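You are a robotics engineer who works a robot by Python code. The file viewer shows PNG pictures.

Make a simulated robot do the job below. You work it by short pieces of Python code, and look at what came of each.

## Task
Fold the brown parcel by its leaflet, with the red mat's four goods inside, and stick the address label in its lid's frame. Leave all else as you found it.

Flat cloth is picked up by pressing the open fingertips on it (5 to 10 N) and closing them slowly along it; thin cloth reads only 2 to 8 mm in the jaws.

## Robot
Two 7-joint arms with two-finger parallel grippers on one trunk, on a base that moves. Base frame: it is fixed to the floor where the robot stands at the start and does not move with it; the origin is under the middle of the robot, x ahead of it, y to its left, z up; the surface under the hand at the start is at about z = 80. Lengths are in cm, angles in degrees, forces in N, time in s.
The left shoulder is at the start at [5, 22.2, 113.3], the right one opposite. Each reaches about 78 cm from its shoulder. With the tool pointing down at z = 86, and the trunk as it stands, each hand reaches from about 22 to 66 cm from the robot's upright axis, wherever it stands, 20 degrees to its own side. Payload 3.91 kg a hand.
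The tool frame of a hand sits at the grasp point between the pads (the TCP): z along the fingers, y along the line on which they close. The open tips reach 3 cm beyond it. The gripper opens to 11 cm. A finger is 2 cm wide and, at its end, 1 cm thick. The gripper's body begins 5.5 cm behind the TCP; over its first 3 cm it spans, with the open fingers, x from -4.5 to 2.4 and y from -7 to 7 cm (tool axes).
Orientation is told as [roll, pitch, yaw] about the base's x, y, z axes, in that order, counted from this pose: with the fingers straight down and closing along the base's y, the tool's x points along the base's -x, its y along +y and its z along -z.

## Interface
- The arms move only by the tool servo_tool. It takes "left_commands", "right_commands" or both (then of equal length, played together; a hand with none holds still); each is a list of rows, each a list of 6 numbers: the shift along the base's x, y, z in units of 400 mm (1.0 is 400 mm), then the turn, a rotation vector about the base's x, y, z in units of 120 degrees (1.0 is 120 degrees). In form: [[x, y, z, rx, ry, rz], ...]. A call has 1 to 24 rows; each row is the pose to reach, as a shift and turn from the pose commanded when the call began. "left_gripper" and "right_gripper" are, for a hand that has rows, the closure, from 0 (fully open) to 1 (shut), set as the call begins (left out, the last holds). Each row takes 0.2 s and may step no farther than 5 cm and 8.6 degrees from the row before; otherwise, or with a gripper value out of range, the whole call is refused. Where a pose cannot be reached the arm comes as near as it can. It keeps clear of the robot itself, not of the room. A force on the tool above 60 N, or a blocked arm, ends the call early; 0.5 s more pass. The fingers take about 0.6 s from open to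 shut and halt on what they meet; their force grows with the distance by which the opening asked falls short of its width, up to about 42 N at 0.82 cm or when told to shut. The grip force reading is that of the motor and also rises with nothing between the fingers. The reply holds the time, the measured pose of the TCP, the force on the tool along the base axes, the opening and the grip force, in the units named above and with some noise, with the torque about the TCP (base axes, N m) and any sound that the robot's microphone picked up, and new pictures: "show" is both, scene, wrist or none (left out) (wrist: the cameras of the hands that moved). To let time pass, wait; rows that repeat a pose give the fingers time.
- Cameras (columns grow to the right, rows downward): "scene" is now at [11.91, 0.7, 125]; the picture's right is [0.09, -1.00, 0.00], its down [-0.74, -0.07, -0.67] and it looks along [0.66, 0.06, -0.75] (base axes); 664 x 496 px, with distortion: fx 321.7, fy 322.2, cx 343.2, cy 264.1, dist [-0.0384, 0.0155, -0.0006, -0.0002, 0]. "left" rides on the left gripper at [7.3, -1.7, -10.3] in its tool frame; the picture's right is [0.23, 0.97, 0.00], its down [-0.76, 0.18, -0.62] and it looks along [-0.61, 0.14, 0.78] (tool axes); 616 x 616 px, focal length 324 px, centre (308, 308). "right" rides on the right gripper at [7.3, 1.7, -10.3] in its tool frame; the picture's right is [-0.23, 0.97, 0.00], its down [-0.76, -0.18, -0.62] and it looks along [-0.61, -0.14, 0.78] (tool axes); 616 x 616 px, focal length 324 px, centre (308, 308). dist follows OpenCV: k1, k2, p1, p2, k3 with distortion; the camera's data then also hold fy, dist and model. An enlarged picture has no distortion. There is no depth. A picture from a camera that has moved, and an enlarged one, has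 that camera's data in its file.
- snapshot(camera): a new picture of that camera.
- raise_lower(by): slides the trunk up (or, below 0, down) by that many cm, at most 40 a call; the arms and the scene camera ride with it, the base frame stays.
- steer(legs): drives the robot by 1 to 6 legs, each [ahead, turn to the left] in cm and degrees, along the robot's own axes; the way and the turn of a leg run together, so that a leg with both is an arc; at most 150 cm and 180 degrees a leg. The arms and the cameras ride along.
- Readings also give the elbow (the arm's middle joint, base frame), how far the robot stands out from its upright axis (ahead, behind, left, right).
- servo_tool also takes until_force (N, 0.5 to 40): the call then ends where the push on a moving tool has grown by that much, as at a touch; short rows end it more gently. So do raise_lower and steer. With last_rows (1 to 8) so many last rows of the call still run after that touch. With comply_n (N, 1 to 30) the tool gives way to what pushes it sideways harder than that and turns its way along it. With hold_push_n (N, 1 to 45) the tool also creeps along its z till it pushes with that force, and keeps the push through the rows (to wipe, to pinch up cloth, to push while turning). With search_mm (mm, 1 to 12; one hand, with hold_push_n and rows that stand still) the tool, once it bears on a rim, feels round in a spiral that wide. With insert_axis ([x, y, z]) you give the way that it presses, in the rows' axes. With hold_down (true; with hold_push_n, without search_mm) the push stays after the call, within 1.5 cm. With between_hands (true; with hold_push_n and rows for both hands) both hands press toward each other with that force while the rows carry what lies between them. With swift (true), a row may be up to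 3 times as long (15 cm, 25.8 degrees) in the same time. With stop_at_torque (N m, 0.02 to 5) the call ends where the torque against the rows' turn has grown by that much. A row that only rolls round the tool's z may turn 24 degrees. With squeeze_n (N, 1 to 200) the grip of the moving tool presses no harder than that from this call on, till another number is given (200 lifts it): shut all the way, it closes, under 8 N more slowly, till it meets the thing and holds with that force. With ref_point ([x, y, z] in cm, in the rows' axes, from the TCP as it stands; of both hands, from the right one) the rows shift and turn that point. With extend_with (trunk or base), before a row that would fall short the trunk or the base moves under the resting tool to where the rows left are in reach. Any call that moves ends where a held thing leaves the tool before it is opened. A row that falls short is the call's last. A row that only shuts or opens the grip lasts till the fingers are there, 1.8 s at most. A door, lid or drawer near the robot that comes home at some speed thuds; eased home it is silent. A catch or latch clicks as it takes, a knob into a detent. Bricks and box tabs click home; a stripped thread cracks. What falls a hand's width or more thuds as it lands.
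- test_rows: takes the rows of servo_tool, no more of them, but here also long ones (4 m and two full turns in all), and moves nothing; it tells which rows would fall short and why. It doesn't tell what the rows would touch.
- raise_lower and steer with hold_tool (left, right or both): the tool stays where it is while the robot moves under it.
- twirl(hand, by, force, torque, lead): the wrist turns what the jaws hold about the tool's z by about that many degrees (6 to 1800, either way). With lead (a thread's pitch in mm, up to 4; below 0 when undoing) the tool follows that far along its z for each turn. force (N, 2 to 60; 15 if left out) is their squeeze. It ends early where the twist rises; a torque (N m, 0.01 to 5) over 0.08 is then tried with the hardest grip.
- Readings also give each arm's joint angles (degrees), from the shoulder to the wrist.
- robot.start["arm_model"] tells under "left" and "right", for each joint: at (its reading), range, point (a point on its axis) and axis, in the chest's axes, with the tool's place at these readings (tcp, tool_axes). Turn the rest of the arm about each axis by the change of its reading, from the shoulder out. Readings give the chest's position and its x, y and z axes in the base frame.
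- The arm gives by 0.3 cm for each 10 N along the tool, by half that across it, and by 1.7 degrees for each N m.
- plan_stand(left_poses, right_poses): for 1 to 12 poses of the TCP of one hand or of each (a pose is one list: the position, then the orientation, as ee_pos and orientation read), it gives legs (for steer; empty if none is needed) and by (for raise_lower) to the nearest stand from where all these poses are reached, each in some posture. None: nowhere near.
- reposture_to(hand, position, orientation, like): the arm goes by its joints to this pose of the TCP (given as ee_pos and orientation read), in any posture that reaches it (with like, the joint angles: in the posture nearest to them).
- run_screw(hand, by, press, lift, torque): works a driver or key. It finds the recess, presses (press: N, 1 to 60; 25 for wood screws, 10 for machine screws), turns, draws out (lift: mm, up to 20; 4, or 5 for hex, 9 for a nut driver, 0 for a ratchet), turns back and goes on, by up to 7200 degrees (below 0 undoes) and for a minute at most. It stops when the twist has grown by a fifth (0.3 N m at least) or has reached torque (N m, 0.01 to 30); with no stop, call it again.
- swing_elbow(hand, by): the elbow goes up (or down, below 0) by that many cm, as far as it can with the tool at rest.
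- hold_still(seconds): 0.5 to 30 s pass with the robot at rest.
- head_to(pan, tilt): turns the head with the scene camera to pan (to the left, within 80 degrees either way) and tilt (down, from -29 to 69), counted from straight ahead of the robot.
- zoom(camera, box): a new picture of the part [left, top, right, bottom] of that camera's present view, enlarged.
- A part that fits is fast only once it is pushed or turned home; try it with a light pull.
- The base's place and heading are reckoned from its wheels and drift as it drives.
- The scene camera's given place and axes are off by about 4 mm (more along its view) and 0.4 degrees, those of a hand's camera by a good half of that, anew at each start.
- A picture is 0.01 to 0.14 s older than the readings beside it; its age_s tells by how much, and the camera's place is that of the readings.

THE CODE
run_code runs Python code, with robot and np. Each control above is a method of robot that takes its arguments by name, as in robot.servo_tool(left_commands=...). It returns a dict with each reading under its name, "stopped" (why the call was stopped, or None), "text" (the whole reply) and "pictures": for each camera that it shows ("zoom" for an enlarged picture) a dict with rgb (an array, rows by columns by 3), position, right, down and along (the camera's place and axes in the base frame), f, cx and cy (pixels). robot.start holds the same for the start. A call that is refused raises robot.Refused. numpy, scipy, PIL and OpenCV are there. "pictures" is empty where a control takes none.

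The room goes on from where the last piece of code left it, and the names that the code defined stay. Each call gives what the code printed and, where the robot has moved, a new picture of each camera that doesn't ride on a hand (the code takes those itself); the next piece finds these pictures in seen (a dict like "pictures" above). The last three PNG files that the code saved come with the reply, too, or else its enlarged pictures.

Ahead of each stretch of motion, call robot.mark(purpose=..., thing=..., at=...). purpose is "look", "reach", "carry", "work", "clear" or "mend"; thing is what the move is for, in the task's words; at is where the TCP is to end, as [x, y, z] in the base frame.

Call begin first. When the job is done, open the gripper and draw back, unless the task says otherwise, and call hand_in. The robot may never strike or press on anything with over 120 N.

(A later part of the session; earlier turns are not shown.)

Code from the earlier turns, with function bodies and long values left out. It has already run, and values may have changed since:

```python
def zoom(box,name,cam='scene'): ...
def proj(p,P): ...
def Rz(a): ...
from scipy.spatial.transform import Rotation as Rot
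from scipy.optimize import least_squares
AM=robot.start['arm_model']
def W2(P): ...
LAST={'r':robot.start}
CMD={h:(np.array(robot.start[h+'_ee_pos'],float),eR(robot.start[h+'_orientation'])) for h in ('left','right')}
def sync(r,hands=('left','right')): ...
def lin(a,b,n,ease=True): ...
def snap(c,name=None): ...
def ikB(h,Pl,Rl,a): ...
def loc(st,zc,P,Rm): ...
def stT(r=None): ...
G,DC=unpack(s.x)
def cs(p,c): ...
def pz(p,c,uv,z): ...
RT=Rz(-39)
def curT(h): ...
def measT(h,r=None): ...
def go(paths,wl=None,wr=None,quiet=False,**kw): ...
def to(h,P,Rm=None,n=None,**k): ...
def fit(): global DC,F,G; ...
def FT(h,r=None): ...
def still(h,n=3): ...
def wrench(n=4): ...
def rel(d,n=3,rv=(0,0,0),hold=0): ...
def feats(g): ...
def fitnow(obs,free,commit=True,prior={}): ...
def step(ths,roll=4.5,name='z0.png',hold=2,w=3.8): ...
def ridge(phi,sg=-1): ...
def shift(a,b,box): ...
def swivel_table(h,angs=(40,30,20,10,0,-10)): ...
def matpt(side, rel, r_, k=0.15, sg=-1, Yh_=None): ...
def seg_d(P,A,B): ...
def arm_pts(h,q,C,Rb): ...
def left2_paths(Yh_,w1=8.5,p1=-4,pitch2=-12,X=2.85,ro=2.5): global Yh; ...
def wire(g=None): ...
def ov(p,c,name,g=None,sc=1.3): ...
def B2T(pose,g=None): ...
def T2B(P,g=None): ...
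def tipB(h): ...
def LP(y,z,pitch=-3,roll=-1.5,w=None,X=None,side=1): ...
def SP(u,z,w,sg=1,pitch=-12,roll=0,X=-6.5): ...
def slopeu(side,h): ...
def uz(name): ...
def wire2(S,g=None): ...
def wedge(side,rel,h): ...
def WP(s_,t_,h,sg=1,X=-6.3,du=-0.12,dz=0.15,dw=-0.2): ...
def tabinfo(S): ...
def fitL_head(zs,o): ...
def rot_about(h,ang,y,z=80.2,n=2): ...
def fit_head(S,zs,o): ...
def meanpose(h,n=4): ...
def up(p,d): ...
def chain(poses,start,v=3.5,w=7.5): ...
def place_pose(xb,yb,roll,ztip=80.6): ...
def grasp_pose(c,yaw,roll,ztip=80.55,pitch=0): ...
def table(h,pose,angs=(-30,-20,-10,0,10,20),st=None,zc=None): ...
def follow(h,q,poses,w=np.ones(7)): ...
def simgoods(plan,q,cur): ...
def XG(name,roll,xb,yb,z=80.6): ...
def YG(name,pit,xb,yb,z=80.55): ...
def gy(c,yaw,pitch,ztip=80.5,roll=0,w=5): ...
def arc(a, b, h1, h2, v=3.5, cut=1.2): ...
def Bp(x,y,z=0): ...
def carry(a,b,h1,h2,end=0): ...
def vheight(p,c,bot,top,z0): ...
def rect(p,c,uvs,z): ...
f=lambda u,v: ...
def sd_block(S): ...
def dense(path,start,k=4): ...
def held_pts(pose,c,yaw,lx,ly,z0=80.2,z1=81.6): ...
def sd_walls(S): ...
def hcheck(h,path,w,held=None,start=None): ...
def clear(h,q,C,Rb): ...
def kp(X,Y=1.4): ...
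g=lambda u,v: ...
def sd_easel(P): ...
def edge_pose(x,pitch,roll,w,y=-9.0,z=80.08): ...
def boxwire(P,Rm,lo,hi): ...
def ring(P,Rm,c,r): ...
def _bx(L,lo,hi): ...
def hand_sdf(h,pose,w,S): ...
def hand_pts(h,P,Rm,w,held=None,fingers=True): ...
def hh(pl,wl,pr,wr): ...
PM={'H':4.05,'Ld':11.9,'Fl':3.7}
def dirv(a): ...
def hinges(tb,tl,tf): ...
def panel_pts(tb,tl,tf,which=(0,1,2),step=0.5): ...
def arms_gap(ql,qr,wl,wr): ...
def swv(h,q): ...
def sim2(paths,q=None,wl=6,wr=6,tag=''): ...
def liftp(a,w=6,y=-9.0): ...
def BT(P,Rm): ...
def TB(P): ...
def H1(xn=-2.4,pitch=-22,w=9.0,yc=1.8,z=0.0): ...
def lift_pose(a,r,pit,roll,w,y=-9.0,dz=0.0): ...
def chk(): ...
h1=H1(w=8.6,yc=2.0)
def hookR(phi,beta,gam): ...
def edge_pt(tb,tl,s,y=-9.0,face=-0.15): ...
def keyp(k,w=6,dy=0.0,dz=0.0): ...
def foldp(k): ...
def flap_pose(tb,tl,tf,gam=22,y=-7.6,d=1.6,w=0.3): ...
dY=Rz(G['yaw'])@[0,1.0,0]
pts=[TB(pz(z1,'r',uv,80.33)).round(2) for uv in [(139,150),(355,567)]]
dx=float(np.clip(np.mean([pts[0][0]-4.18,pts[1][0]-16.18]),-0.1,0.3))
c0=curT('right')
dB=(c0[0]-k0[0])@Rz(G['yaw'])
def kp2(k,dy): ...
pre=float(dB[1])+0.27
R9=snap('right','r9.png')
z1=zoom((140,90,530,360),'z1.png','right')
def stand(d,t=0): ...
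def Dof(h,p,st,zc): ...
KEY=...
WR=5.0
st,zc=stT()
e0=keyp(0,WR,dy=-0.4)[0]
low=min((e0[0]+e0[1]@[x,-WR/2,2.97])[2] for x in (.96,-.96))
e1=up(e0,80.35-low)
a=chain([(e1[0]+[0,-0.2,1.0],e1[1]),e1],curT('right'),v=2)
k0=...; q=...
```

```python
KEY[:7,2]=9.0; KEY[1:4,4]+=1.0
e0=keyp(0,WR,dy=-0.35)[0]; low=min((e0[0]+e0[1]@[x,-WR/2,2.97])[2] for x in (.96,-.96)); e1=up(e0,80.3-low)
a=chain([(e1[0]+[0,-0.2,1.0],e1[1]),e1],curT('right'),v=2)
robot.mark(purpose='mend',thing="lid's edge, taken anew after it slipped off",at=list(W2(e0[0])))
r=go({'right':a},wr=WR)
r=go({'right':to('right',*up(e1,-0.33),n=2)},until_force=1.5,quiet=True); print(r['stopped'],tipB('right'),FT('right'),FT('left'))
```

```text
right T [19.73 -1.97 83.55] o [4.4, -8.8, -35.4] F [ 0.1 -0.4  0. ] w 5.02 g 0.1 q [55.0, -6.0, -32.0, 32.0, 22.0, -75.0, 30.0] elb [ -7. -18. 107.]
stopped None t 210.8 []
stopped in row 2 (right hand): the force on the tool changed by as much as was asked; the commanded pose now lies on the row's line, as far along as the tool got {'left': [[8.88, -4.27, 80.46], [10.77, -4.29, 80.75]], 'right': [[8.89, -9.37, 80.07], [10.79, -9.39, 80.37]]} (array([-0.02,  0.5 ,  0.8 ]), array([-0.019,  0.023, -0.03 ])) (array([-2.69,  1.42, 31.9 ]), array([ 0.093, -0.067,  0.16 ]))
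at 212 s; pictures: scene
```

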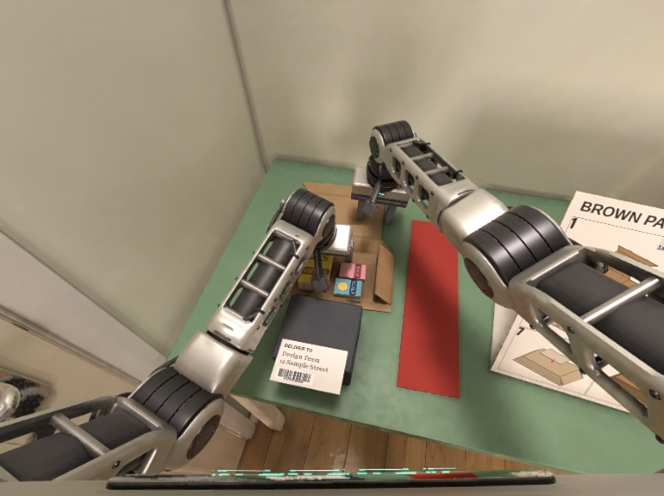

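```python
c0=curT('right'); dB=(c0[0]-keyp(0,WR)[0][0])@Rz(G['yaw']); print('offset',dB.round(2))
KEY[:7,2]=9.0+round(float(dB[0]),2); DZ=float(dB[2]); PRE=float(dB[1])+0.88
def kp2(k,pre=None): return keyp(k,WR,dy=PRE if pre is None else pre,dz=DZ)[0]
a=[kp2(0,PRE-0.3),kp2(0),kp2(0)]+[kp2(k) for k in (0.7,1.4,2.1,3.0)]
print([round(np.degrees(np.linalg.norm(Rot.from_matrix(b[1]@a_[1].T).as_rotvec())),1) for a_,b in zip(a[:-1],a[1:])])
robot.mark(purpose='work',thing="raise the parcel's back wall and lid, step 4",at=list(W2(keyp(9,WR)[0][0])))
r=go({'right':a}); print(FT('right'),FT('left'),tipB('right'))
z1=zoom((150,150,370,370),'z1.png','right')
```

```text
offset [ 0.03 -0.29  0.08]
[np.float64(0.0), np.float64(0.0), np.float64(5.0), np.float64(5.2), np.float64(5.2), np.float64(4.9)]
right T [19.83 -2.01 85.44] o [22.9, -2.7, -31.4] F [-0.4  0.5 -0.8] w 5.02 g 0.0 q [56.0, -2.0, -20.0, 30.0, 37.0, -77.0, 13.0] elb [ -6. -21. 107.]
stopped None t 213.6 []
(array([-0.38,  0.47, -0.8 ]), array([-0.011, -0.034, -0.01 ])) (array([-0.96,  1.03, 31.7 ]), array([ 0.066, -0.05 ,  0.21 ])) {'left': [[8.43, -3.85, 83.66], [10.34, -3.73, 83.75]], 'right': [[8.82, -8.55, 81.67], [10.73, -8.43, 81.76]]}
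at 214 s; pictures: scene, z1.png
```

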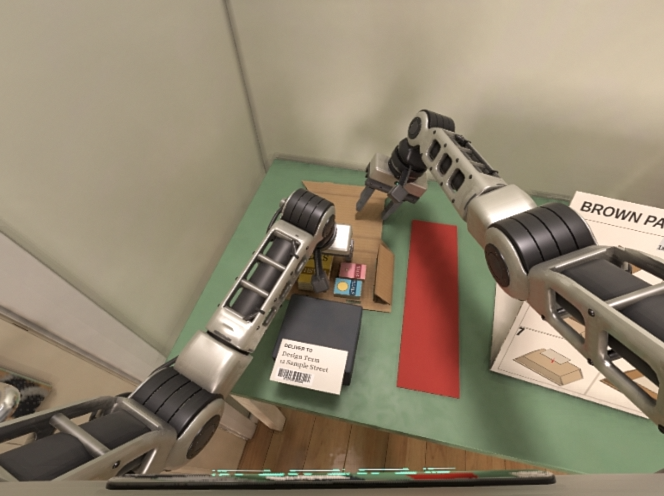

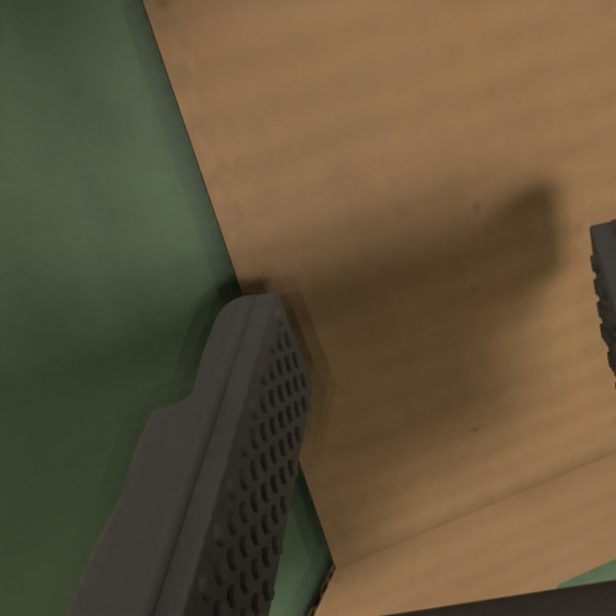

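```python
print([TB(pz(z1,'r',uv,80.33)).round(2).tolist() for uv in [(143,0),(238,285),(335,566)]])
KEY[:7,2]=7.1; KEY[0,4]=92.5; KEY[0,5]=0.3; KEY[1:7,5]=0.3
e0=keyp(0,WR,dy=-0.3)[0]; low=min((e0[0]+e0[1]@[x,-WR/2,2.97])[2] for x in (.96,-.96)); e1=up(e0,80.28-low)
print(Dof('right',e1,st,zc),hh(h1,8.6,e1,WR))
a=chain([(e1[0]+[0,-0.25,0.7],e1[1]),e1],curT('right'),v=2)
q,m,g_=sim2({'right':a},wl=8.6,wr=WR,tag='down')
if g_>1.5:
    robot.mark(purpose='mend',thing="lid's edge, taken anew after it slipped off",at=list(W2(e0[0])))
    r=go({'right':a})
    r=go({'right':to('right',*up(e1,-0.33),n=2)},until_force=1.5,quiet=True); print(r['stopped'],tipB('right'),FT('right'),FT('left'))
```

```text
[[4.3, -8.8, -0.01], [8.99, -8.8, -0.01], [16.34, -8.72, -0.01]]
57.439431750685685 1.9767098426458305
down {} gap 2.2  {'right': (8, 17)} {'r': ([55, -6, -30, 32, 24, -80, 29], 'sw22')}
right T [17.47 -2.   83.44] o [4.4, -2.4, -35.5] F [-0.2  0.7  0. ] w 5.02 g 0.0 q [55.0, -6.0, -30.0, 32.0, 24.0, -81.0, 30.0] elb [ -7. -19. 107.]
stopped None t 214.8 []
stopped in row 2 (right hand): the force on the tool changed by as much as was asked; the commanded pose now lies on the row's line, as far along as the tool got {'left': [[6.46, -4.36, 80.42], [8.37, -4.38, 80.5]], 'right': [[6.42, -9.47, 80.02], [8.34, -9.48, 80.11]]} (array([0.12, 1.13, 0.6 ]), array([-0.061, -0.036, -0.01 ])) (array([-0.83,  2.29, 31.7 ]), array([ 0.088, -0.045,  0.16 ]))
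at 216 s; pictures: scene
```

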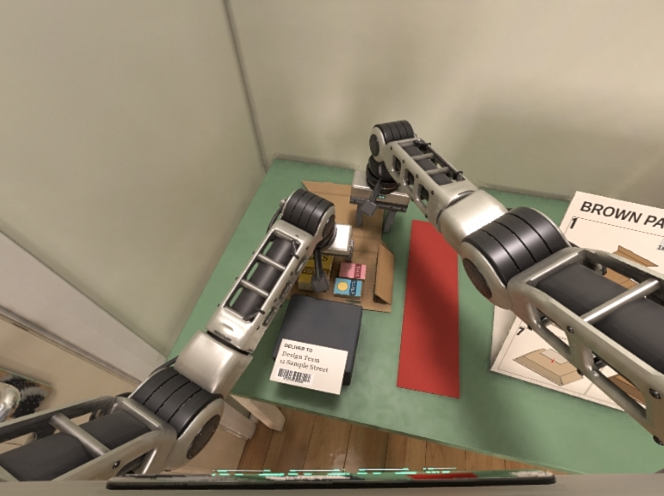

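```python
R9=snap('right','r9.png'); z1=zoom((150,150,370,370),'z1.png','right'); L10=snap('left','l9.png')
```

```text
at 216 s; pictures: r9.png, z1.png, l9.png
```

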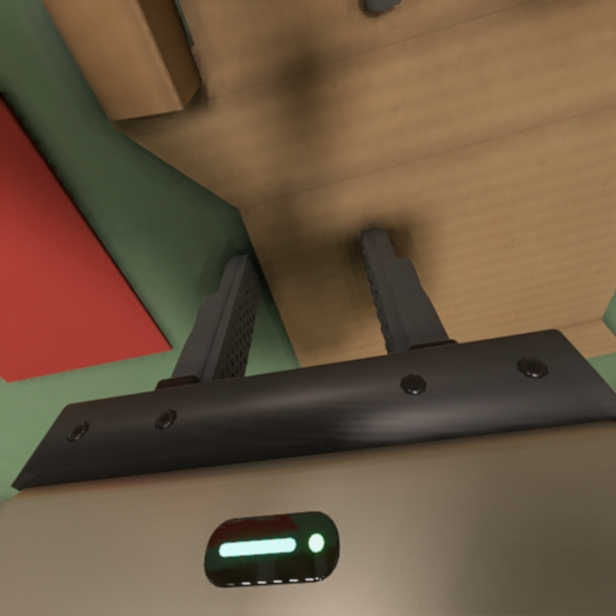

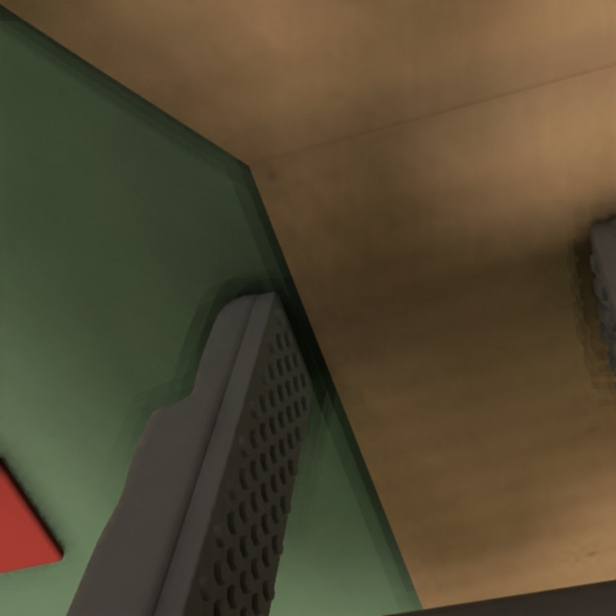

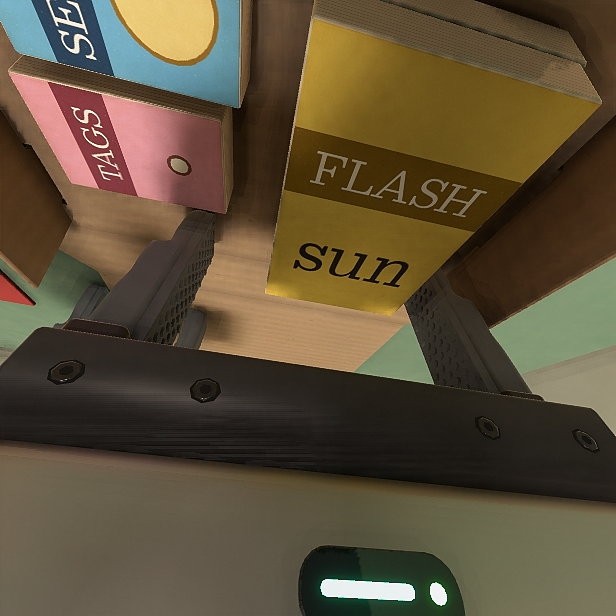

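```python
print([TB(pz(z1,'r',uv,80.33)).round(2).tolist() for uv in [(249,166),(330,372),(421,606)]], [TB(pz(R9,'r',uv,80.33)).round(2).tolist() for uv in [(112,122),(602,319)]])
robot.mark(purpose='work',thing="raise the parcel's back wall and lid, step 4",at=list(W2(keyp(9,WR)[0][0])))
c0=curT('right'); c1=(c0[0]+dY*1.05+[0,0,0.02],c0[1])
r=go({'right':[(c0[0]+dY*0.6,c0[1]),c1,c1,c1]},quiet=True); print(tipB('right'),FT('right'),FT('left'))
Fy=-(FT('right')[0]@dY)
if Fy>6:
    c2=up(c1,0.5); r=go({'right':[up(c1,0.25),c2,c2,c2]},quiet=True); print(tipB('right'),FT('right'),FT('left'))
z2=zoom((150,150,370,370),'z2.png','right')
```

```text
[[4.26, -9.03, -0.01], [8.09, -9.02, -0.01], [14.61, -9.02, -0.01]] [[0.28, -12.01, -0.01], [16.31, 9.26, -0.01]]
{'left': [[6.6, -3.78, 80.45], [8.51, -3.79, 80.52]], 'right': [[6.56, -8.99, 80.11], [8.48, -9.0, 80.19]]} (array([ 0.63, -8.53,  0.62]), array([-0.27, -0.  ,  0.08])) (array([-2.27,  3.12, 30.56]), array([ 0.053, -0.034,  0.11 ]))
{'left': [[6.55, -3.73, 80.69], [8.47, -3.76, 80.76]], 'right': [[6.52, -8.94, 80.34], [8.44, -8.96, 80.41]]} (array([ 0.96, -8.24, -3.52]), array([-0.182, -0.109,  0.03 ])) (array([-2.16,  2.15, 31.07]), array([0.058, 0.008, 0.16 ]))
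at 218 s; pictures: scene, z2.png
```

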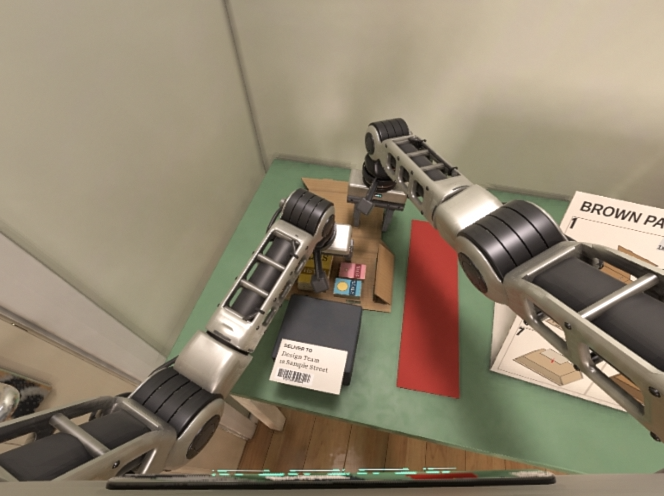

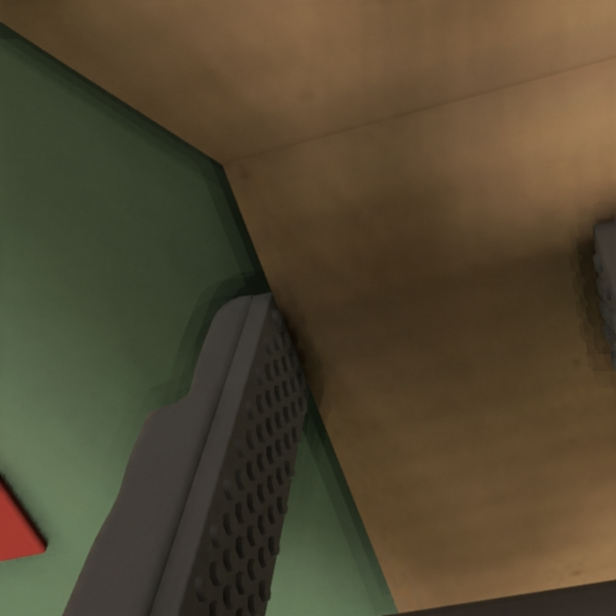

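```python
R10=snap('right','r10.png'); z1=zoom((500,250,616,366),'z1.png','right'); z3=zoom((330,170,420,260),'z3.png')
print([TB(pz(z2,'r',uv,80.33)).round(2).tolist() for uv in [(222,164),(320,412),(397,609)]])
```

```text
[[4.17, -9.04, -0.01], [9.03, -9.11, -0.01], [14.84, -9.21, -0.01]]
at 218 s; pictures: r10.png, z1.png, z3.png
```

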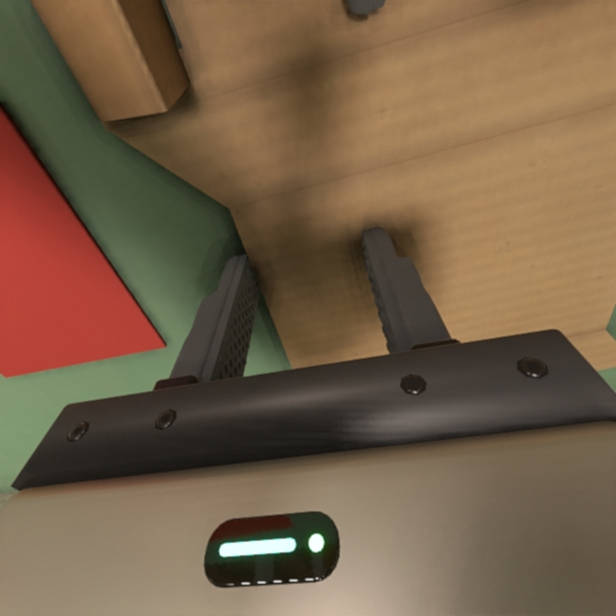

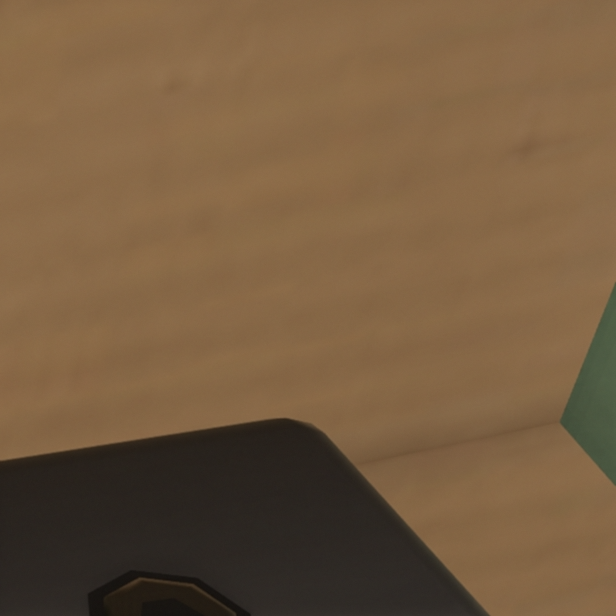

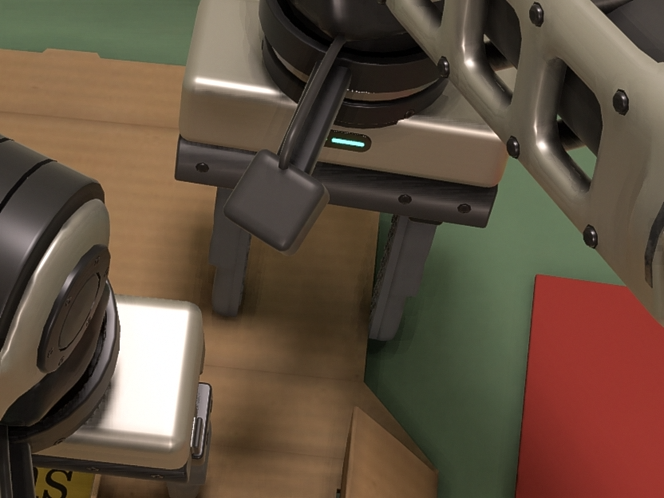

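```python
for zt in (80.33,80.6,80.9,81.2): print(zt,TB(pz(z1,'r',(561,421),zt)).round(2))
print('before',TB(pz(R9,'r',(602,319),80.33)).round(2))
print('left finger tip z',[ (measT('right')[0]+measT('right')[1]@[x,2.55,2.97]).round(2) for x in (.96,-.96)])
Sx=snap('scene'); print('flap left tip (scene)',[TB(pz(Sx,'s',(302,178.5),zt)).round(2) for zt in (80.33,80.9,81.4)])
z3=zoom((290,165,350,210),'z3.png')
```

```text
80.33 [ 1.744e+01  1.036e+01 -1.000e-02]
80.6 [17.07 10.03  0.26]
80.9 [16.66  9.67  0.56]
81.2 [16.25  9.31  0.86]
before [ 1.631e+01  9.260e+00 -1.000e-02]
left finger tip z [array([16.63,  1.28, 80.68]), array([18.54,  1.39, 80.75])]
flap left tip (scene) [array([ 2.067e+01,  1.196e+01, -1.000e-02]), array([20.01, 11.75,  0.56]), array([19.44, 11.57,  1.06])]
at 218 s; pictures: z3.png
```

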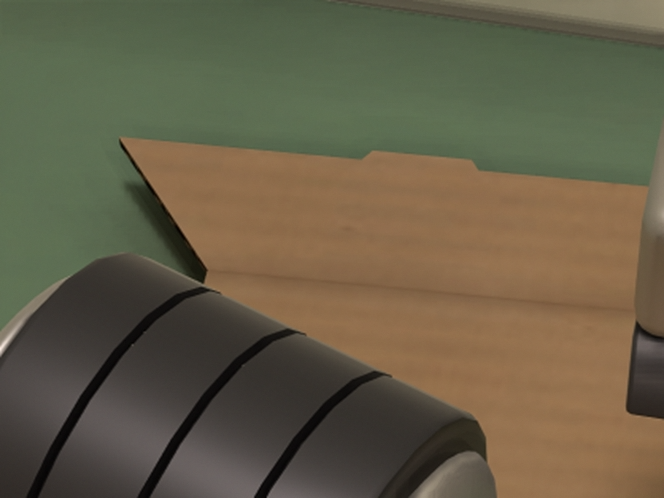

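```python
r=robot.servo_tool(left_commands=rel([-0.22,0,-0.08],2,hold=2),hold_push_n=39,hold_down=True); sync(r,('left',)); print('left',FT('left'),'right',FT('right'))
KEY=np.array([[1.5,2,7.4,4.4,89,0.1,2.97,-9.03],[5,3,7.4,12,83,0.1,2.97,-9.03],[9,4,7.4,20,78,0.1,2.97,-9.03],[15,5,7.4,26,73,0.1,2.97,-9.03],[24,6,7.4,27,70,0.1,2.97,-9.03],[36,6,7.4,28,68,0.1,2.97,-9.03],
 [50,9.5,11.0,38,45,0.4,2.4,-9.05],[63,10,15.4,62,28,0.2,1.9,-9.05],[73,11,17.6,90,22,0,2.97,-7.6]])
c0=curT('right'); dB=(c0[0]-keyp(0,WR)[0][0])@Rz(G['yaw']); print('offset',dB.round(2),np.degrees(Rot.from_matrix(keyp(0,WR)[0][1]@c0[1].T).as_rotvec()).round(1))
KEY[:6,2]+=round(float(dB[0]),2); DZ=float(dB[2]); PRE=float(dB[1])+0.45
a=[kp2(0)]*2+[kp2(k) for k in (0.5,1,1.5,2,2.5,3)]
print([round(Dof('right',p,st,zc),1) for p in a]); q,m,g_=sim2({'right':a},wl=8.6,wr=WR)
if g_>1.2 and m['reasel']>1.5:
    r=go({'right':a+[a[-1]]*2}); print(FT('right'),FT('left'),tipB('right'))
z1=zoom((150,150,370,370),'z1.png','right')
```

```text
left (array([-3.82,  2.4 , 39.38]), array([0.117, 0.03 , 0.2  ])) right (array([ 0.66, -3.45, -0.78]), array([ 0.023,  0.019, -0.06 ]))
offset [-0.09  0.63  0.26] [ 0.  -0.1  0.6]
[np.float64(57.9), np.float64(57.9), np.float64(57.5), np.float64(57.1), np.float64(56.6), np.float64(56.2), np.float64(55.5), np.float64(54.9)]
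 {} gap 2.1  {'right': (2, 14)} {'r': ([47, 0, -20, 49, 37, -83, 15], 'sw15')}
right T [16.93 -1.87 86.21] o [24.6, -4.5, -27.2] F [-0.8 -0.4 -0.5] w 5.02 g 0.0 q [47.0, 0.0, -20.0, 49.0, 37.0, -83.0, 14.0] elb [ -8. -22. 103.]
stopped None t 221.2 []
(array([-0.27, -0.18, -0.02]), array([ 0.027, -0.017,  0.   ])) (array([-3.8 ,  1.96, 38.93]), array([ 0.078, -0.001,  0.14 ])) {'left': [[5.33, -3.54, 84.5], [7.22, -3.28, 84.66]], 'right': [[6.13, -8.14, 82.38], [8.03, -7.87, 82.53]]}
at 221 s; pictures: scene, z1.png
```

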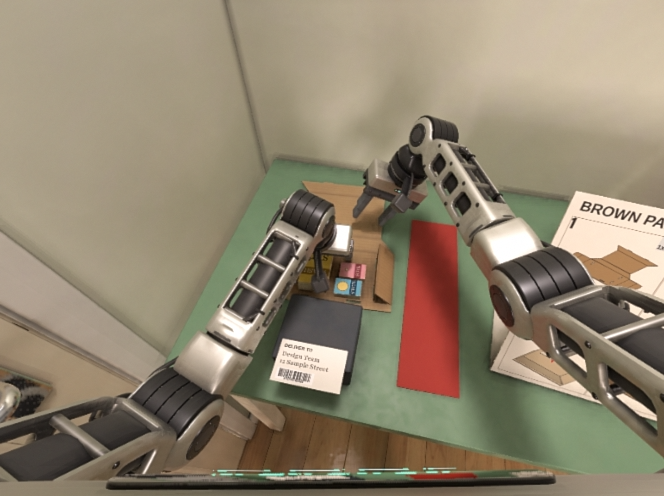

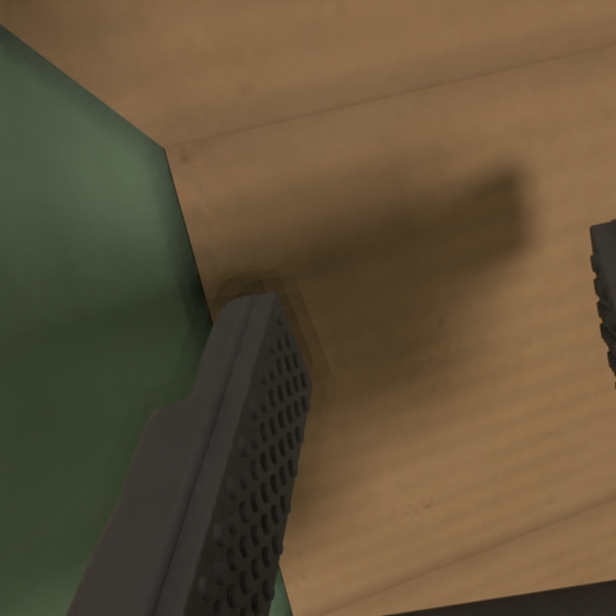

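```python
R9=snap('right','r9.png'); z3=zoom((290,165,350,210),'z3.png'); z2=zoom((365,225,410,320),'z2.png')
print([TB(pz(z1,'r',uv,80.33)).round(2).tolist() for uv in [(165,150),(212,322),(291,612)]])
print(LAST['r']['text'])
```

```text
[[4.31, -8.89, -0.01], [7.64, -8.87, -0.01], [16.04, -8.83, -0.01]]
t: 221.2
left_ee_pos: [79.54, -19.51, 83.44]
left_orientation: [-0.1, -24.1, -34.8]
left_wrist_force: [-1.7, 3.6, 38.0]
left_mean force: [-1.72, 3.91, 38.93]
left_still pressing with: 39
left_moment: [0.06, -0.05, 0.14]
left_gripper_width: 8.57
left_grasp_force: 0.0
left_joint angles: [21.5, -5.9, -28.5, 82.8, -3.2, -82.1, 20.9]
left_elbow: [57.42, 8.44, 94.91]
right_ee_pos: [81.98, -32.11, 86.21]
right_orientation: [24.6, -4.5, -27.2]
right_wrist_force: [-0.9, 0.2, -0.5]
right_mean force: [-0.32, 0.03, -0.02]
right_moment: [0.01, -0.03, 0.0]
right_gripper_width: 5.02
right_grasp_force: 0.0
right_joint angles: [47.1, 0.5, -19.9, 48.8, 37.3, -83.4, 14.1]
right_elbow: [49.56, -32.2, 103.38]
right joints allow a turn about the tool's z of: [170.0, -190.0]
trunk travel left (down, up): [-46.3, 1.9]
robot x, y, heading: [33.93, -0.65, -26.2]
stands out: [61.5, 29.3, 29.3, 29.3]
chest position: [33.33, -0.22, 122.26]
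chest axes: [[0.8977, -0.4406, 0.0035], [0.4406, 0.8977, 0.0], [-0.0031, 0.0016, 1.0]]
head pan, tilt: [-0.1, 55.0]
at 221 s; pictures: r9.png, z3.png, z2.png
```

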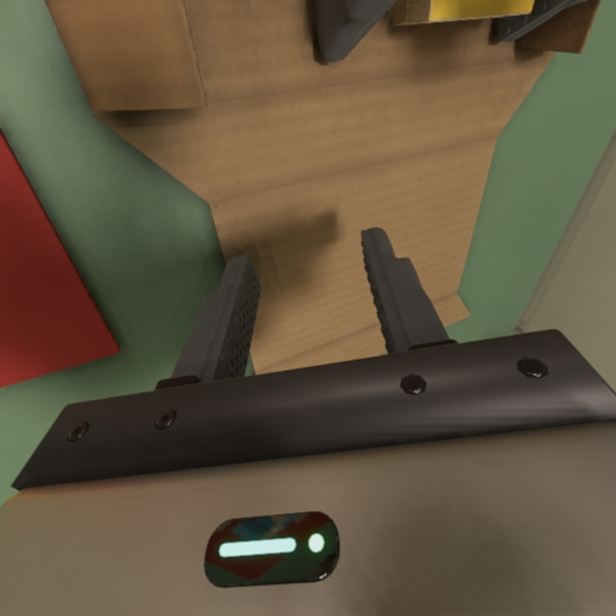

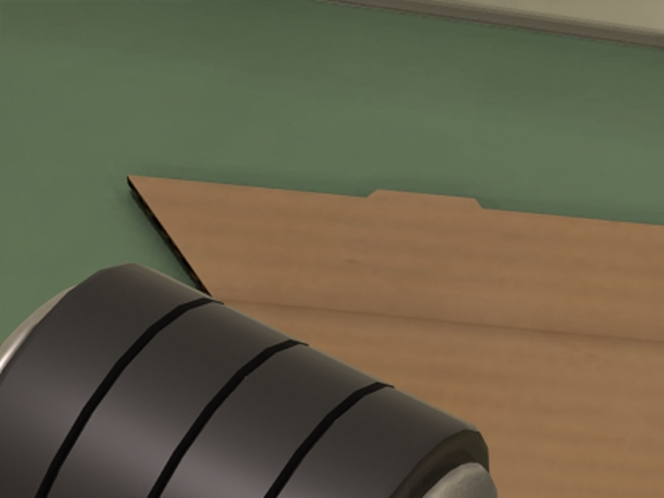

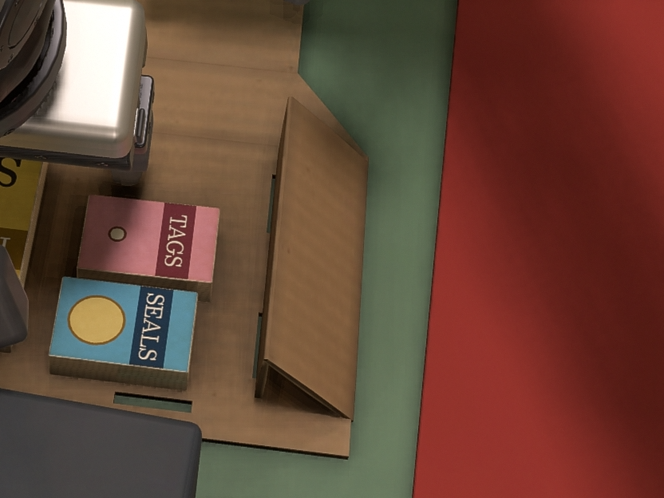

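```python
KEY=np.array([[0,0,9.1,4.4,98,0.5,2.97,-8.95],[3.5,2,9.1,10,92,0.5,2.97,-8.95],[7,3,9.1,17,85,0.5,2.97,-8.95],[12,3,9.1,24,78,0.5,2.97,-8.95],[22,3,9.1,26,72,0.5,2.97,-8.95],[36,3,9.1,27,68,0.5,2.97,-8.95],
 [52,4,12.0,38,45,0.4,2.4,-8.95],[67,4,15.4,62,28,0.2,1.9,-8.95],[79,4,17.6,90,22,0,2.97,-7.6]])
e0=keyp(0,WR,dy=-0.45)[0]; low=min((e0[0]+e0[1]@[x,-WR/2,2.97])[2] for x in (.96,-.96)); e1=up(e0,80.24-low)
a=chain([(e1[0]+[0,-0.25,0.7],e1[1]),e1],curT('right'),v=2)
print([round(Dof('right',keyp(k,WR,dy=1.3)[0],st,zc),1) for k in range(5)]); q,m,g_=sim2({'right':a},wl=8.6,wr=WR,tag='down')
robot.mark(purpose='mend',thing="lid's edge, taken anew after it slipped off",at=list(W2(e0[0])))
r=go({'right':a},quiet=True)
r=go({'right':to('right',*up(e1,-0.3),n=2)},until_force=1.5,quiet=True); print(r['stopped'] is not None,tipB('right'),FT('right'))
robot.mark(purpose='work',thing="raise the parcel's back wall and lid, step 4",at=list(W2(keyp(8,WR)[0][0])))
c0=curT('right'); c1=(c0[0]+dY*1.6,c0[1])
r=go({'right':[(c0[0]+dY*0.55,c0[1]),(c0[0]+dY*1.1,c0[1]),c1,c1,c1]},quiet=True); print(tipB('right'),FT('right'),'\nleft',FT('left'),tipB('left'))
```

```text
[np.float64(58.3), np.float64(57.4), np.float64(57.2), np.float64(57.1), np.float64(54.9)]
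down {} gap 2.8  {'right': (2, 16)} {'r': ([56, -7, -29, 29, 21, -75, 29], 'sw22')}
True {'left': [[8.63, -4.26, 80.52], [10.53, -4.27, 80.78]], 'right': [[8.63, -9.36, 80.09], [10.54, -9.38, 80.36]]} (array([0.3 , 0.11, 0.  ]), array([-0.017,  0.037,  0.   ]))
{'left': [[8.68, -3.74, 80.38], [10.58, -3.76, 80.64]], 'right': [[8.67, -8.99, 80.08], [10.56, -9.01, 80.34]]} (array([  0.15, -13.7 ,   1.29]), array([-0.389,  0.02 ,  0.   ])) 
left (array([-3.31,  4.55, 39.98]), array([ 0.061, -0.028,  0.27 ])) {'left': [[-2.26, 6.31, 80.34], [-0.51, 6.32, 81.12]], 'right': [[-2.18, -2.37, 80.34], [-0.44, -2.35, 81.12]]}
at 225 s; pictures: scene
```

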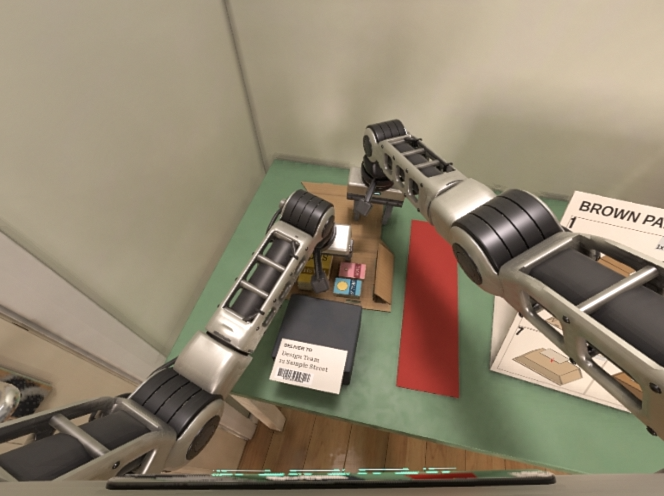

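```python
c0=curT('right'); dB=(c0[0]-keyp(0,WR)[0][0])@Rz(G['yaw']); print('offset',dB.round(2))
KEY[:6,2]+=round(float(dB[0]),2); DZ=float(dB[2]); PRE=float(dB[1])+0.15
a=[kp2(k) for k in (0.3,0.9,1.6,2.3,3)]
q,m,g_=sim2({'right':a},wl=8.6,wr=WR)
r=go({'right':a+[a[-1]]*2}); print(FT('right'),'\nleft',FT('left'),tipB('right'))
z1=zoom((150,150,370,370),'z1.png','right')
```

```text
offset [-0.01  1.19  0.15]
 {} gap 2.6  {'right': (2, 14)} {'r': ([55, -3, -19, 34, 35, -78, 13], 'sw14')}
right T [19.47 -1.99 85.81] o [21.2, -4.1, -30.3] F [  3.7 -12.7  -1.8] w 5.16 g 7.4 q [54.0, -2.0, -19.0, 36.0, 34.0, -79.0, 14.0] elb [ -7. -21. 106.]
stopped None t 226.4 []
(array([  2.56, -13.92,  -2.23]), array([-0.487, -0.098, -0.03 ])) 
left (array([-3.71,  5.71, 41.21]), array([ 0.041, -0.018,  0.49 ])) {'left': [[8.05, -3.81, 83.93], [9.96, -3.65, 84.07]], 'right': [[8.59, -8.69, 82.03], [10.5, -8.53, 82.17]]}
at 226 s; pictures: scene, z1.png
```

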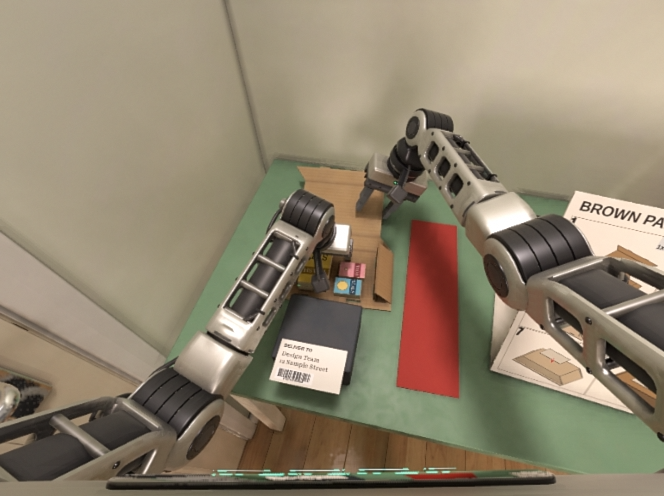

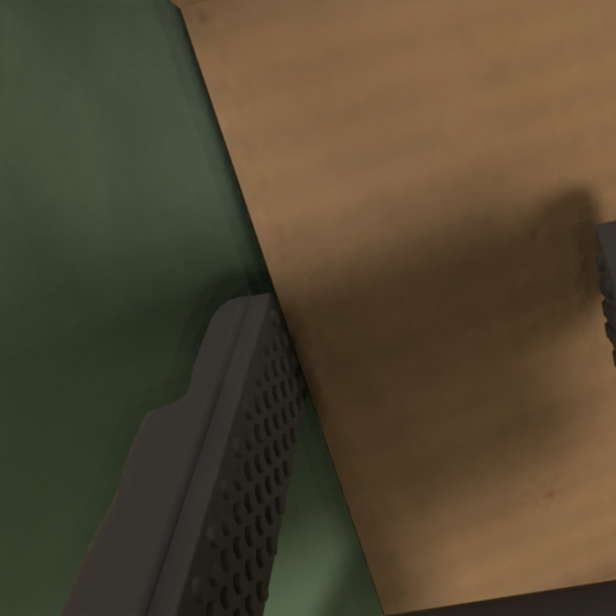

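```python
a=[kp2(k,PRE-0.25*(k-3)/2) for k in (3.4,3.9,4.3,4.65,5)]
q,m,g_=sim2({'right':a},wl=8.6,wr=WR)
r=go({'right':a+[a[-1]]*2}); print(FT('right'),'\nleft',FT('left'),tipB('right'))
R9=snap('right','r9.png'); z1=zoom((150,150,370,370),'z1.png','right')
```

```text
{} gap 5.3  {'right': (8, 19)} {'r': ([39, 3, -21, 71, 31, -82, 16], 'sw16')}
right T [16.67 -2.41 88.87] o [20.2, -18.2, -24.6] F [ -0.3 -11.3  -5.4] w 5.14 g 5.9 q [39.0, 4.0, -22.0, 70.0, 31.0, -82.0, 16.0] elb [-11. -25. 100.]
stopped None t 227.9 []
(array([  0.33, -10.72,  -5.38]), array([-0.327,  0.07 , -0.22 ])) 
left (array([-3.33,  5.7 , 41.33]), array([ 0.047, -0.026,  0.57 ])) {'left': [[5.39, -4.1, 86.78], [7.19, -3.78, 87.38]], 'right': [[6.83, -8.84, 85.06], [8.63, -8.51, 85.66]]}
at 228 s; pictures: scene, r9.png, z1.png
```

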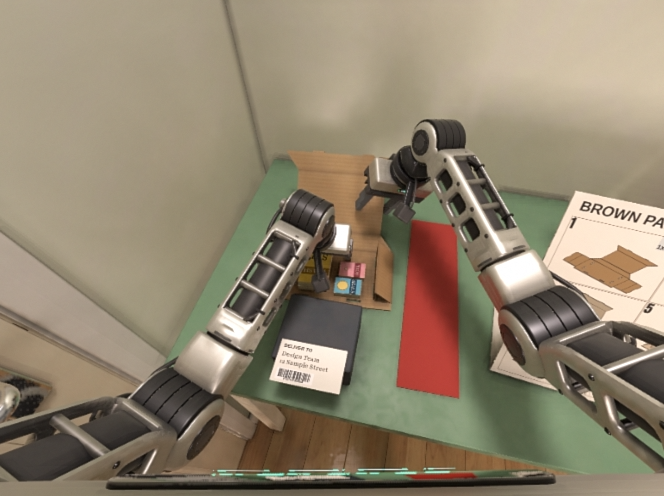

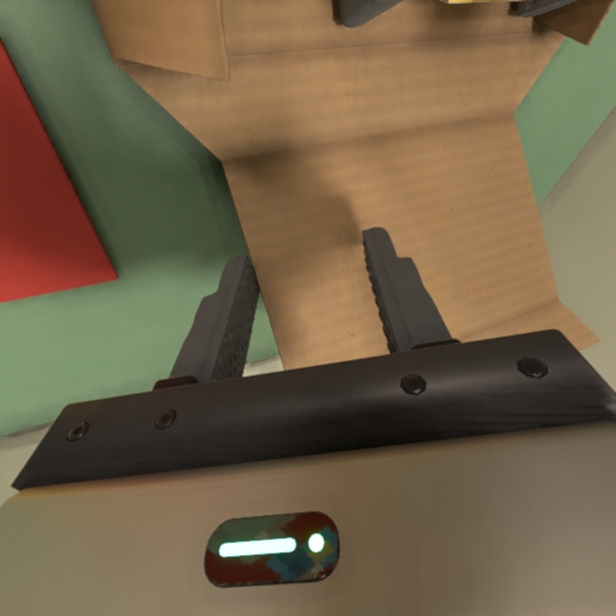

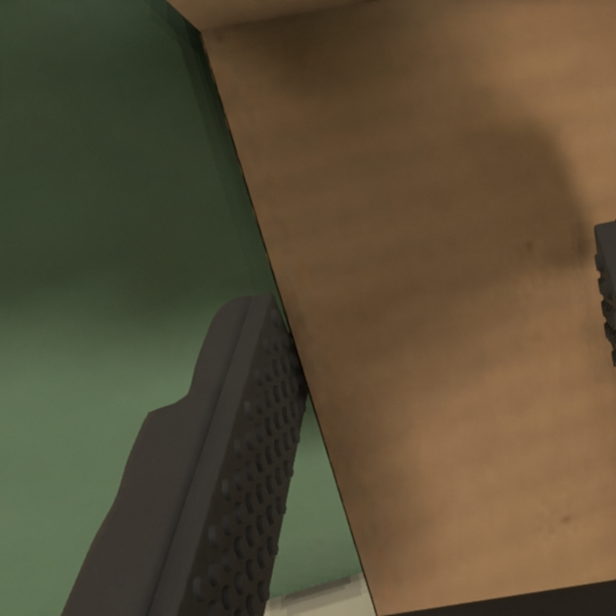

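```python
def pfe(g,tb,tl,tf):
    h0=np.array([g.get('hx',0.1),0,-0.16]); h1_=h0+g['H2']*dirv(tb); h2=h1_+g['L2']*dirv(tb+tl); h3=h2+g['F2']*dirv(tb+tl+tf); F={}
    for S,s in (('L',1),('R',-1)):
        for suf,k in (('',0.15),('O',-0.15)):
            F['back'+S+suf]=h0+k*dirv(tb/2+90)+[0,s*12.02,0]; F['lid'+S+suf]=h1_+k*dirv(tb+tl/2+90)+[0,s*9.03,0]; F['flc'+S+suf]=h2+k*dirv(tb+tl+tf/2+90)+[0,s*9.03,0]; F['flap'+S+suf]=h3+k*dirv(tb+tl+tf+90)+[0,s*11.63,0]
            for nm,y,dd in (('t1',3.7,0),('t2',3.95,0.3),('t3',6.0,0.3),('t4',6.25,0)): F[nm+S+suf]=h3+dd*dirv(tb+tl+tf)+k*dirv(tb+tl+tf+90)+[0,s*y,0]
        F['front'+S]=np.array([-12.95,s*12.02,0]); F['fsA'+S]=np.array([-11.54,s*3.58,0]); F['fsB'+S]=np.array([-11.54,s*6.37,0]); F['fsC'+S]=np.array([-12.03,s*6.37,0]); F['fsD'+S]=np.array([-12.03,s*3.58,0])
    return {k:Rz(g['yaw'])@v+[g['x0'],g['y0'],g['z']] for k,v in F.items()}
G.update(H2=4.05,L2=12.0,F2=3.5,hx=0.1,tb=20,tl=20,tf=0)
def fit2(obs,free,commit=True,prior={}):
    def r_(x):
        g=dict(G); g.update(zip(free,x)); F=pfe(g,g['tb'],g['tl'],g['tf'])
        e=[((proj(cs(p,c),W2([F[k] for k in o]))-np.array(list(o.values())))/max(1,p['f']/900)).ravel() for c,p,o in obs]
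        return np.concatenate(e+[[(g[k]-v)/sd] for k,(v,sd) in prior.items()])
    s=least_squares(r_,[G[k] for k in free]); sd=np.sqrt(np.diag(np.linalg.pinv(s.jac.T@s.jac)))
    print({k:(round(float(v),2),round(float(e),2)) for k,v,e in zip(free,s.x,sd)},'rms',round(float(np.sqrt(np.mean(s.fun**2))),2))
    if commit: G.update(zip(free,s.x))
z3=zoom((255,135,415,325),'z3.png')
fit2([('r',R9,{'lidR':(221,161),'lidL':(514,111),'flcL':(557,300),'flapL':(599,343),'backR':(120,67)}),('s',seen['scene'],{'flapL':(289,151),'flcL':(297.5,166),'frontR':(391,311.5)})],['x0','y0','yaw','tb','tl','tf'],commit=False)
```

```text
{'x0': (10.07, 0.02), 'y0': (4.82, 0.03), 'yaw': (5.77, 0.12), 'tb': (16.83, 0.76), 'tl': (33.71, 1.09), 'tf': (2.14, 1.68)} rms 2.22
at 228 s; pictures: z3.png
```

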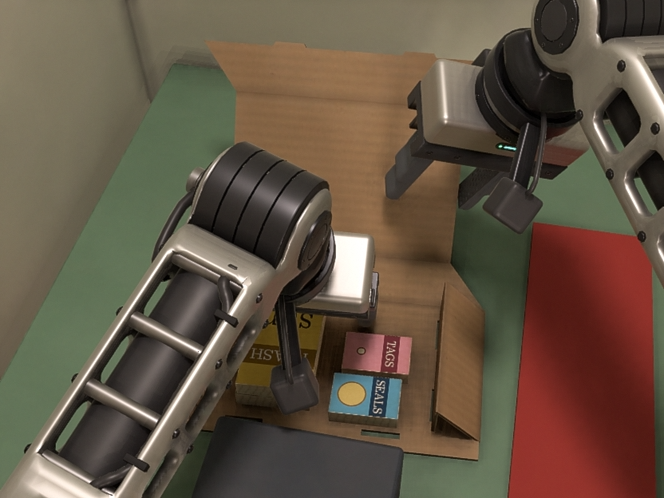

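```python
fit2([('r',R9,{'lidR':(221,161),'lidL':(514,111),'flcL':(557,300),'flapL':(599,343)}),('s',z3,{'flapL':(207,42),'flcL':(237,92),'frontR':(479,458),'lidR':(452,264),'fsAR':(361,429),'fsBR':(400,432)})],['x0','y0','yaw','tb','tl'],commit=True)
PM.update(H=4.05,Ld=12.0,Fl=3.5)
def hinges(tb,tl,tf):
    h0=np.array([0.1,0,-0.16]); h1_=h0+PM['H']*dirv(tb); h2=h1_+PM['Ld']*dirv(tb+tl); return h0,h1_,h2,h2+PM['Fl']*dirv(tb+tl+tf)
Pm,Rm_=measT('right'); Rb=Rz(G['yaw']).T@Rm_; Pb=TB(Pm); tb,tl=G['tb'],G['tl']; e=dirv(tb+tl)
A=np.column_stack([Rb[:,2],-e]); b0=Pb+Rb@[-0.9,-2.57,0]; sol=np.linalg.lstsq(A,edge_pt(tb,tl,4.05,-9.03)-b0,rcond=None)[0]
zc_,s_=sol[0],sol[1]+4.05; print('zc,s',zc_,s_,'resid',(b0+Rb[:,2]*zc_-edge_pt(tb,tl,s_,-9.03)).round(2))
gam=np.degrees(np.arccos(-Rb[:,2]@e)); be=np.degrees(np.arcsin(Rb[1,2]/np.sin(np.radians(gam)))); print('beta,gam',be,gam,'cmd-meas',((curT('right')[0]-Pm)@Rz(G['yaw'])).round(2))
KEY=np.array([[tb,tl,s_,be+2,gam,-0.9,zc_,-9.03],[14,49,12.2,40,45,-0.3,2.0,-9.03],[11,63,15.4,63,29,0.2,1.9,-9.03],[9,76,17.7,90,22,0,2.97,-7.6]])
PY=[0.75,0.45,0.2,0]
def kp3(k): return keyp(k,WR,dy=np.interp(k,range(4),PY),dz=0.2*max(0,1-k))[0]
a=[kp3(k) for k in np.arange(0,3.01,0.25)]; c0=curT('right')
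print('first step',(a[0][0]-c0[0]).round(2),np.degrees(Rot.from_matrix(a[0][1]@c0[1].T).magnitude()).round(1),[round(np.degrees(Rot.from_matrix(b[1]@a_[1].T).magnitude()),1) for a_,b in zip(a[:-1],a[1:])])
q,m,g_=sim2({'right':a},wl=8.6,wr=WR)
print([round(hand_sdf('right',kp3(k),WR,panel_pts(*keyp(k,WR)[1],0,(1,2),0.2)).min(),2) for k in np.arange(0,3.01,0.25)])
```

```text
{'x0': (9.96, 0.03), 'y0': (4.77, 0.03), 'yaw': (5.33, 0.1), 'tb': (16.49, 0.67), 'tl': (34.72, 0.9)} rms 1.36
zc,s 2.396837307817719 10.386393931835585 resid [ 0.   -0.01 -0.  ]
beta,gam 27.564185812308178 56.79295212573261 cmd-meas [0.03 0.71 0.55]
first step [-0.27 -0.28 -0.46] 7.5 [np.float64(3.0), np.float64(3.1), np.float64(3.2), np.float64(3.3), np.float64(6.4), np.float64(6.5), np.float64(6.6), np.float64(6.8), np.float64(7.2), np.float64(7.3), np.float64(7.4), np.float64(7.5)]
 {'reasel': 2.4} gap 4.9  {'right': (6, 13)} {'r': ([53, 10, -31, 68, 54, -102, -49], 'sw30')}
[np.float64(-0.41), np.float64(-0.51), np.float64(-0.44), np.float64(-0.35), np.float64(-0.26), np.float64(-0.17), np.float64(-0.1), np.float64(-0.51), np.float64(-0.69), np.float64(-0.53), np.float64(-0.32), np.float64(-0.09), np.float64(0.12)]
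at 228 s; pictures: none, as the robot has not moved
```

```python
def kp3(k): return keyp(k,WR,dy=np.interp(k,range(4),[0.8,0.55,0.2,0]),dz=0.5*max(0,1-k/1.5))[0]
a=[kp3(k) for k in np.arange(0.25,3.01,0.25)]
print(np.degrees(Rot.from_matrix(a[0][1]@c0[1].T).magnitude()).round(1))
if np.degrees(Rot.from_matrix(a[0][1]@c0[1].T).magnitude())>8: a=[lin(c0,a[0],2)[0]]+a
r=go({'right':a[:-5]}); F=FT('right')[0]; print(FT('right'))
if np.linalg.norm(F)>1.2 and np.linalg.norm(F)<20:
    r=go({'right':a[-5:]+[a[-1]]*2}); print(FT('right'),'\nleft',FT('left'))
R9=snap('right','r9.png')
```

```text
10.4
right T [16.29 -3.06 93.13] o [16.6, -21.3, 15.6] F [ 0.8 -4.6 -3.9] w 5.07 g 2.2 q [49.0, 8.0, -25.0, 63.0, 48.0, -92.0, -22.0] elb [ -7. -26. 104.]
stopped None t 230.0 []
(array([ 0.79, -4.63, -3.9 ]), array([ 0.021,  0.069, -0.12 ]))
right T [13.96 -4.33 96.09] o [6.4, -22.1, 52.1] F [ -1.4 -11.2 -18.2] w 5.0 g 0.6 q [52.0, 11.0, -31.0, 68.0, 54.0, -101.0, -49.0] elb [ -6. -27. 105.]
stopped None t 231.6 []
(array([ -0.04, -12.91, -18.34]), array([ 0.491,  0.347, -0.7  ])) 
left (array([ 4.88, 13.1 , 46.26]), array([-1.268, -0.499,  0.65 ]))
at 232 s; pictures: scene, r9.png
```

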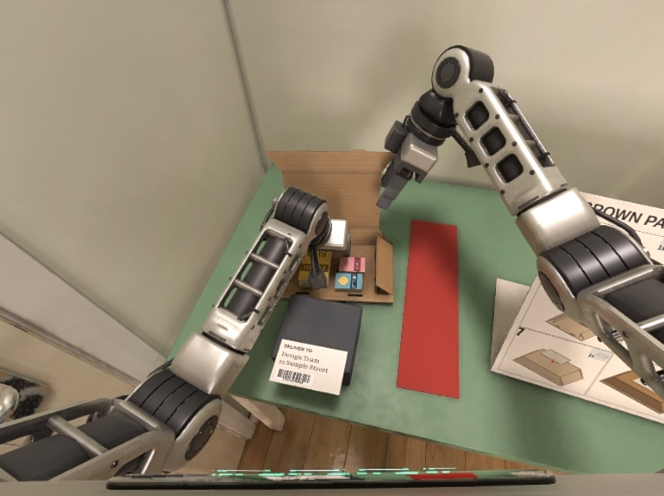

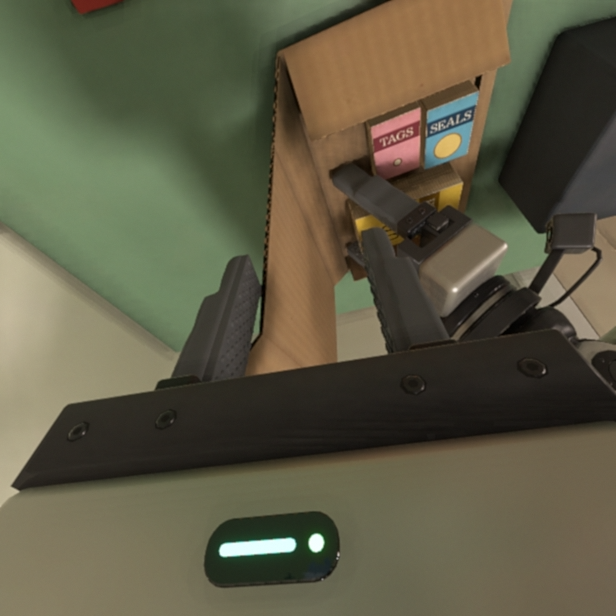

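```python
z3=zoom((255,120,425,320),'z3.png'); z1=zoom((190,230,400,400),'z1.png','right'); print(curT('right')[0],measT('right')[0],tipB('right'),tipB('left'))
```

```text
[13.91579362 -3.61516205 97.36230513] [13.96443942 -4.32594865 96.09      ] {'left': [[0.29, -9.1, 93.26], [0.42, -7.33, 93.98]], 'right': [[5.36, -9.26, 92.73], [5.5, -7.49, 93.45]]} {'left': [[-1.66, 6.52, 80.36], [0.07, 6.56, 81.19]], 'right': [[-1.65, -2.06, 80.74], [0.08, -2.02, 81.57]]}
at 232 s; pictures: z3.png, z1.png
```

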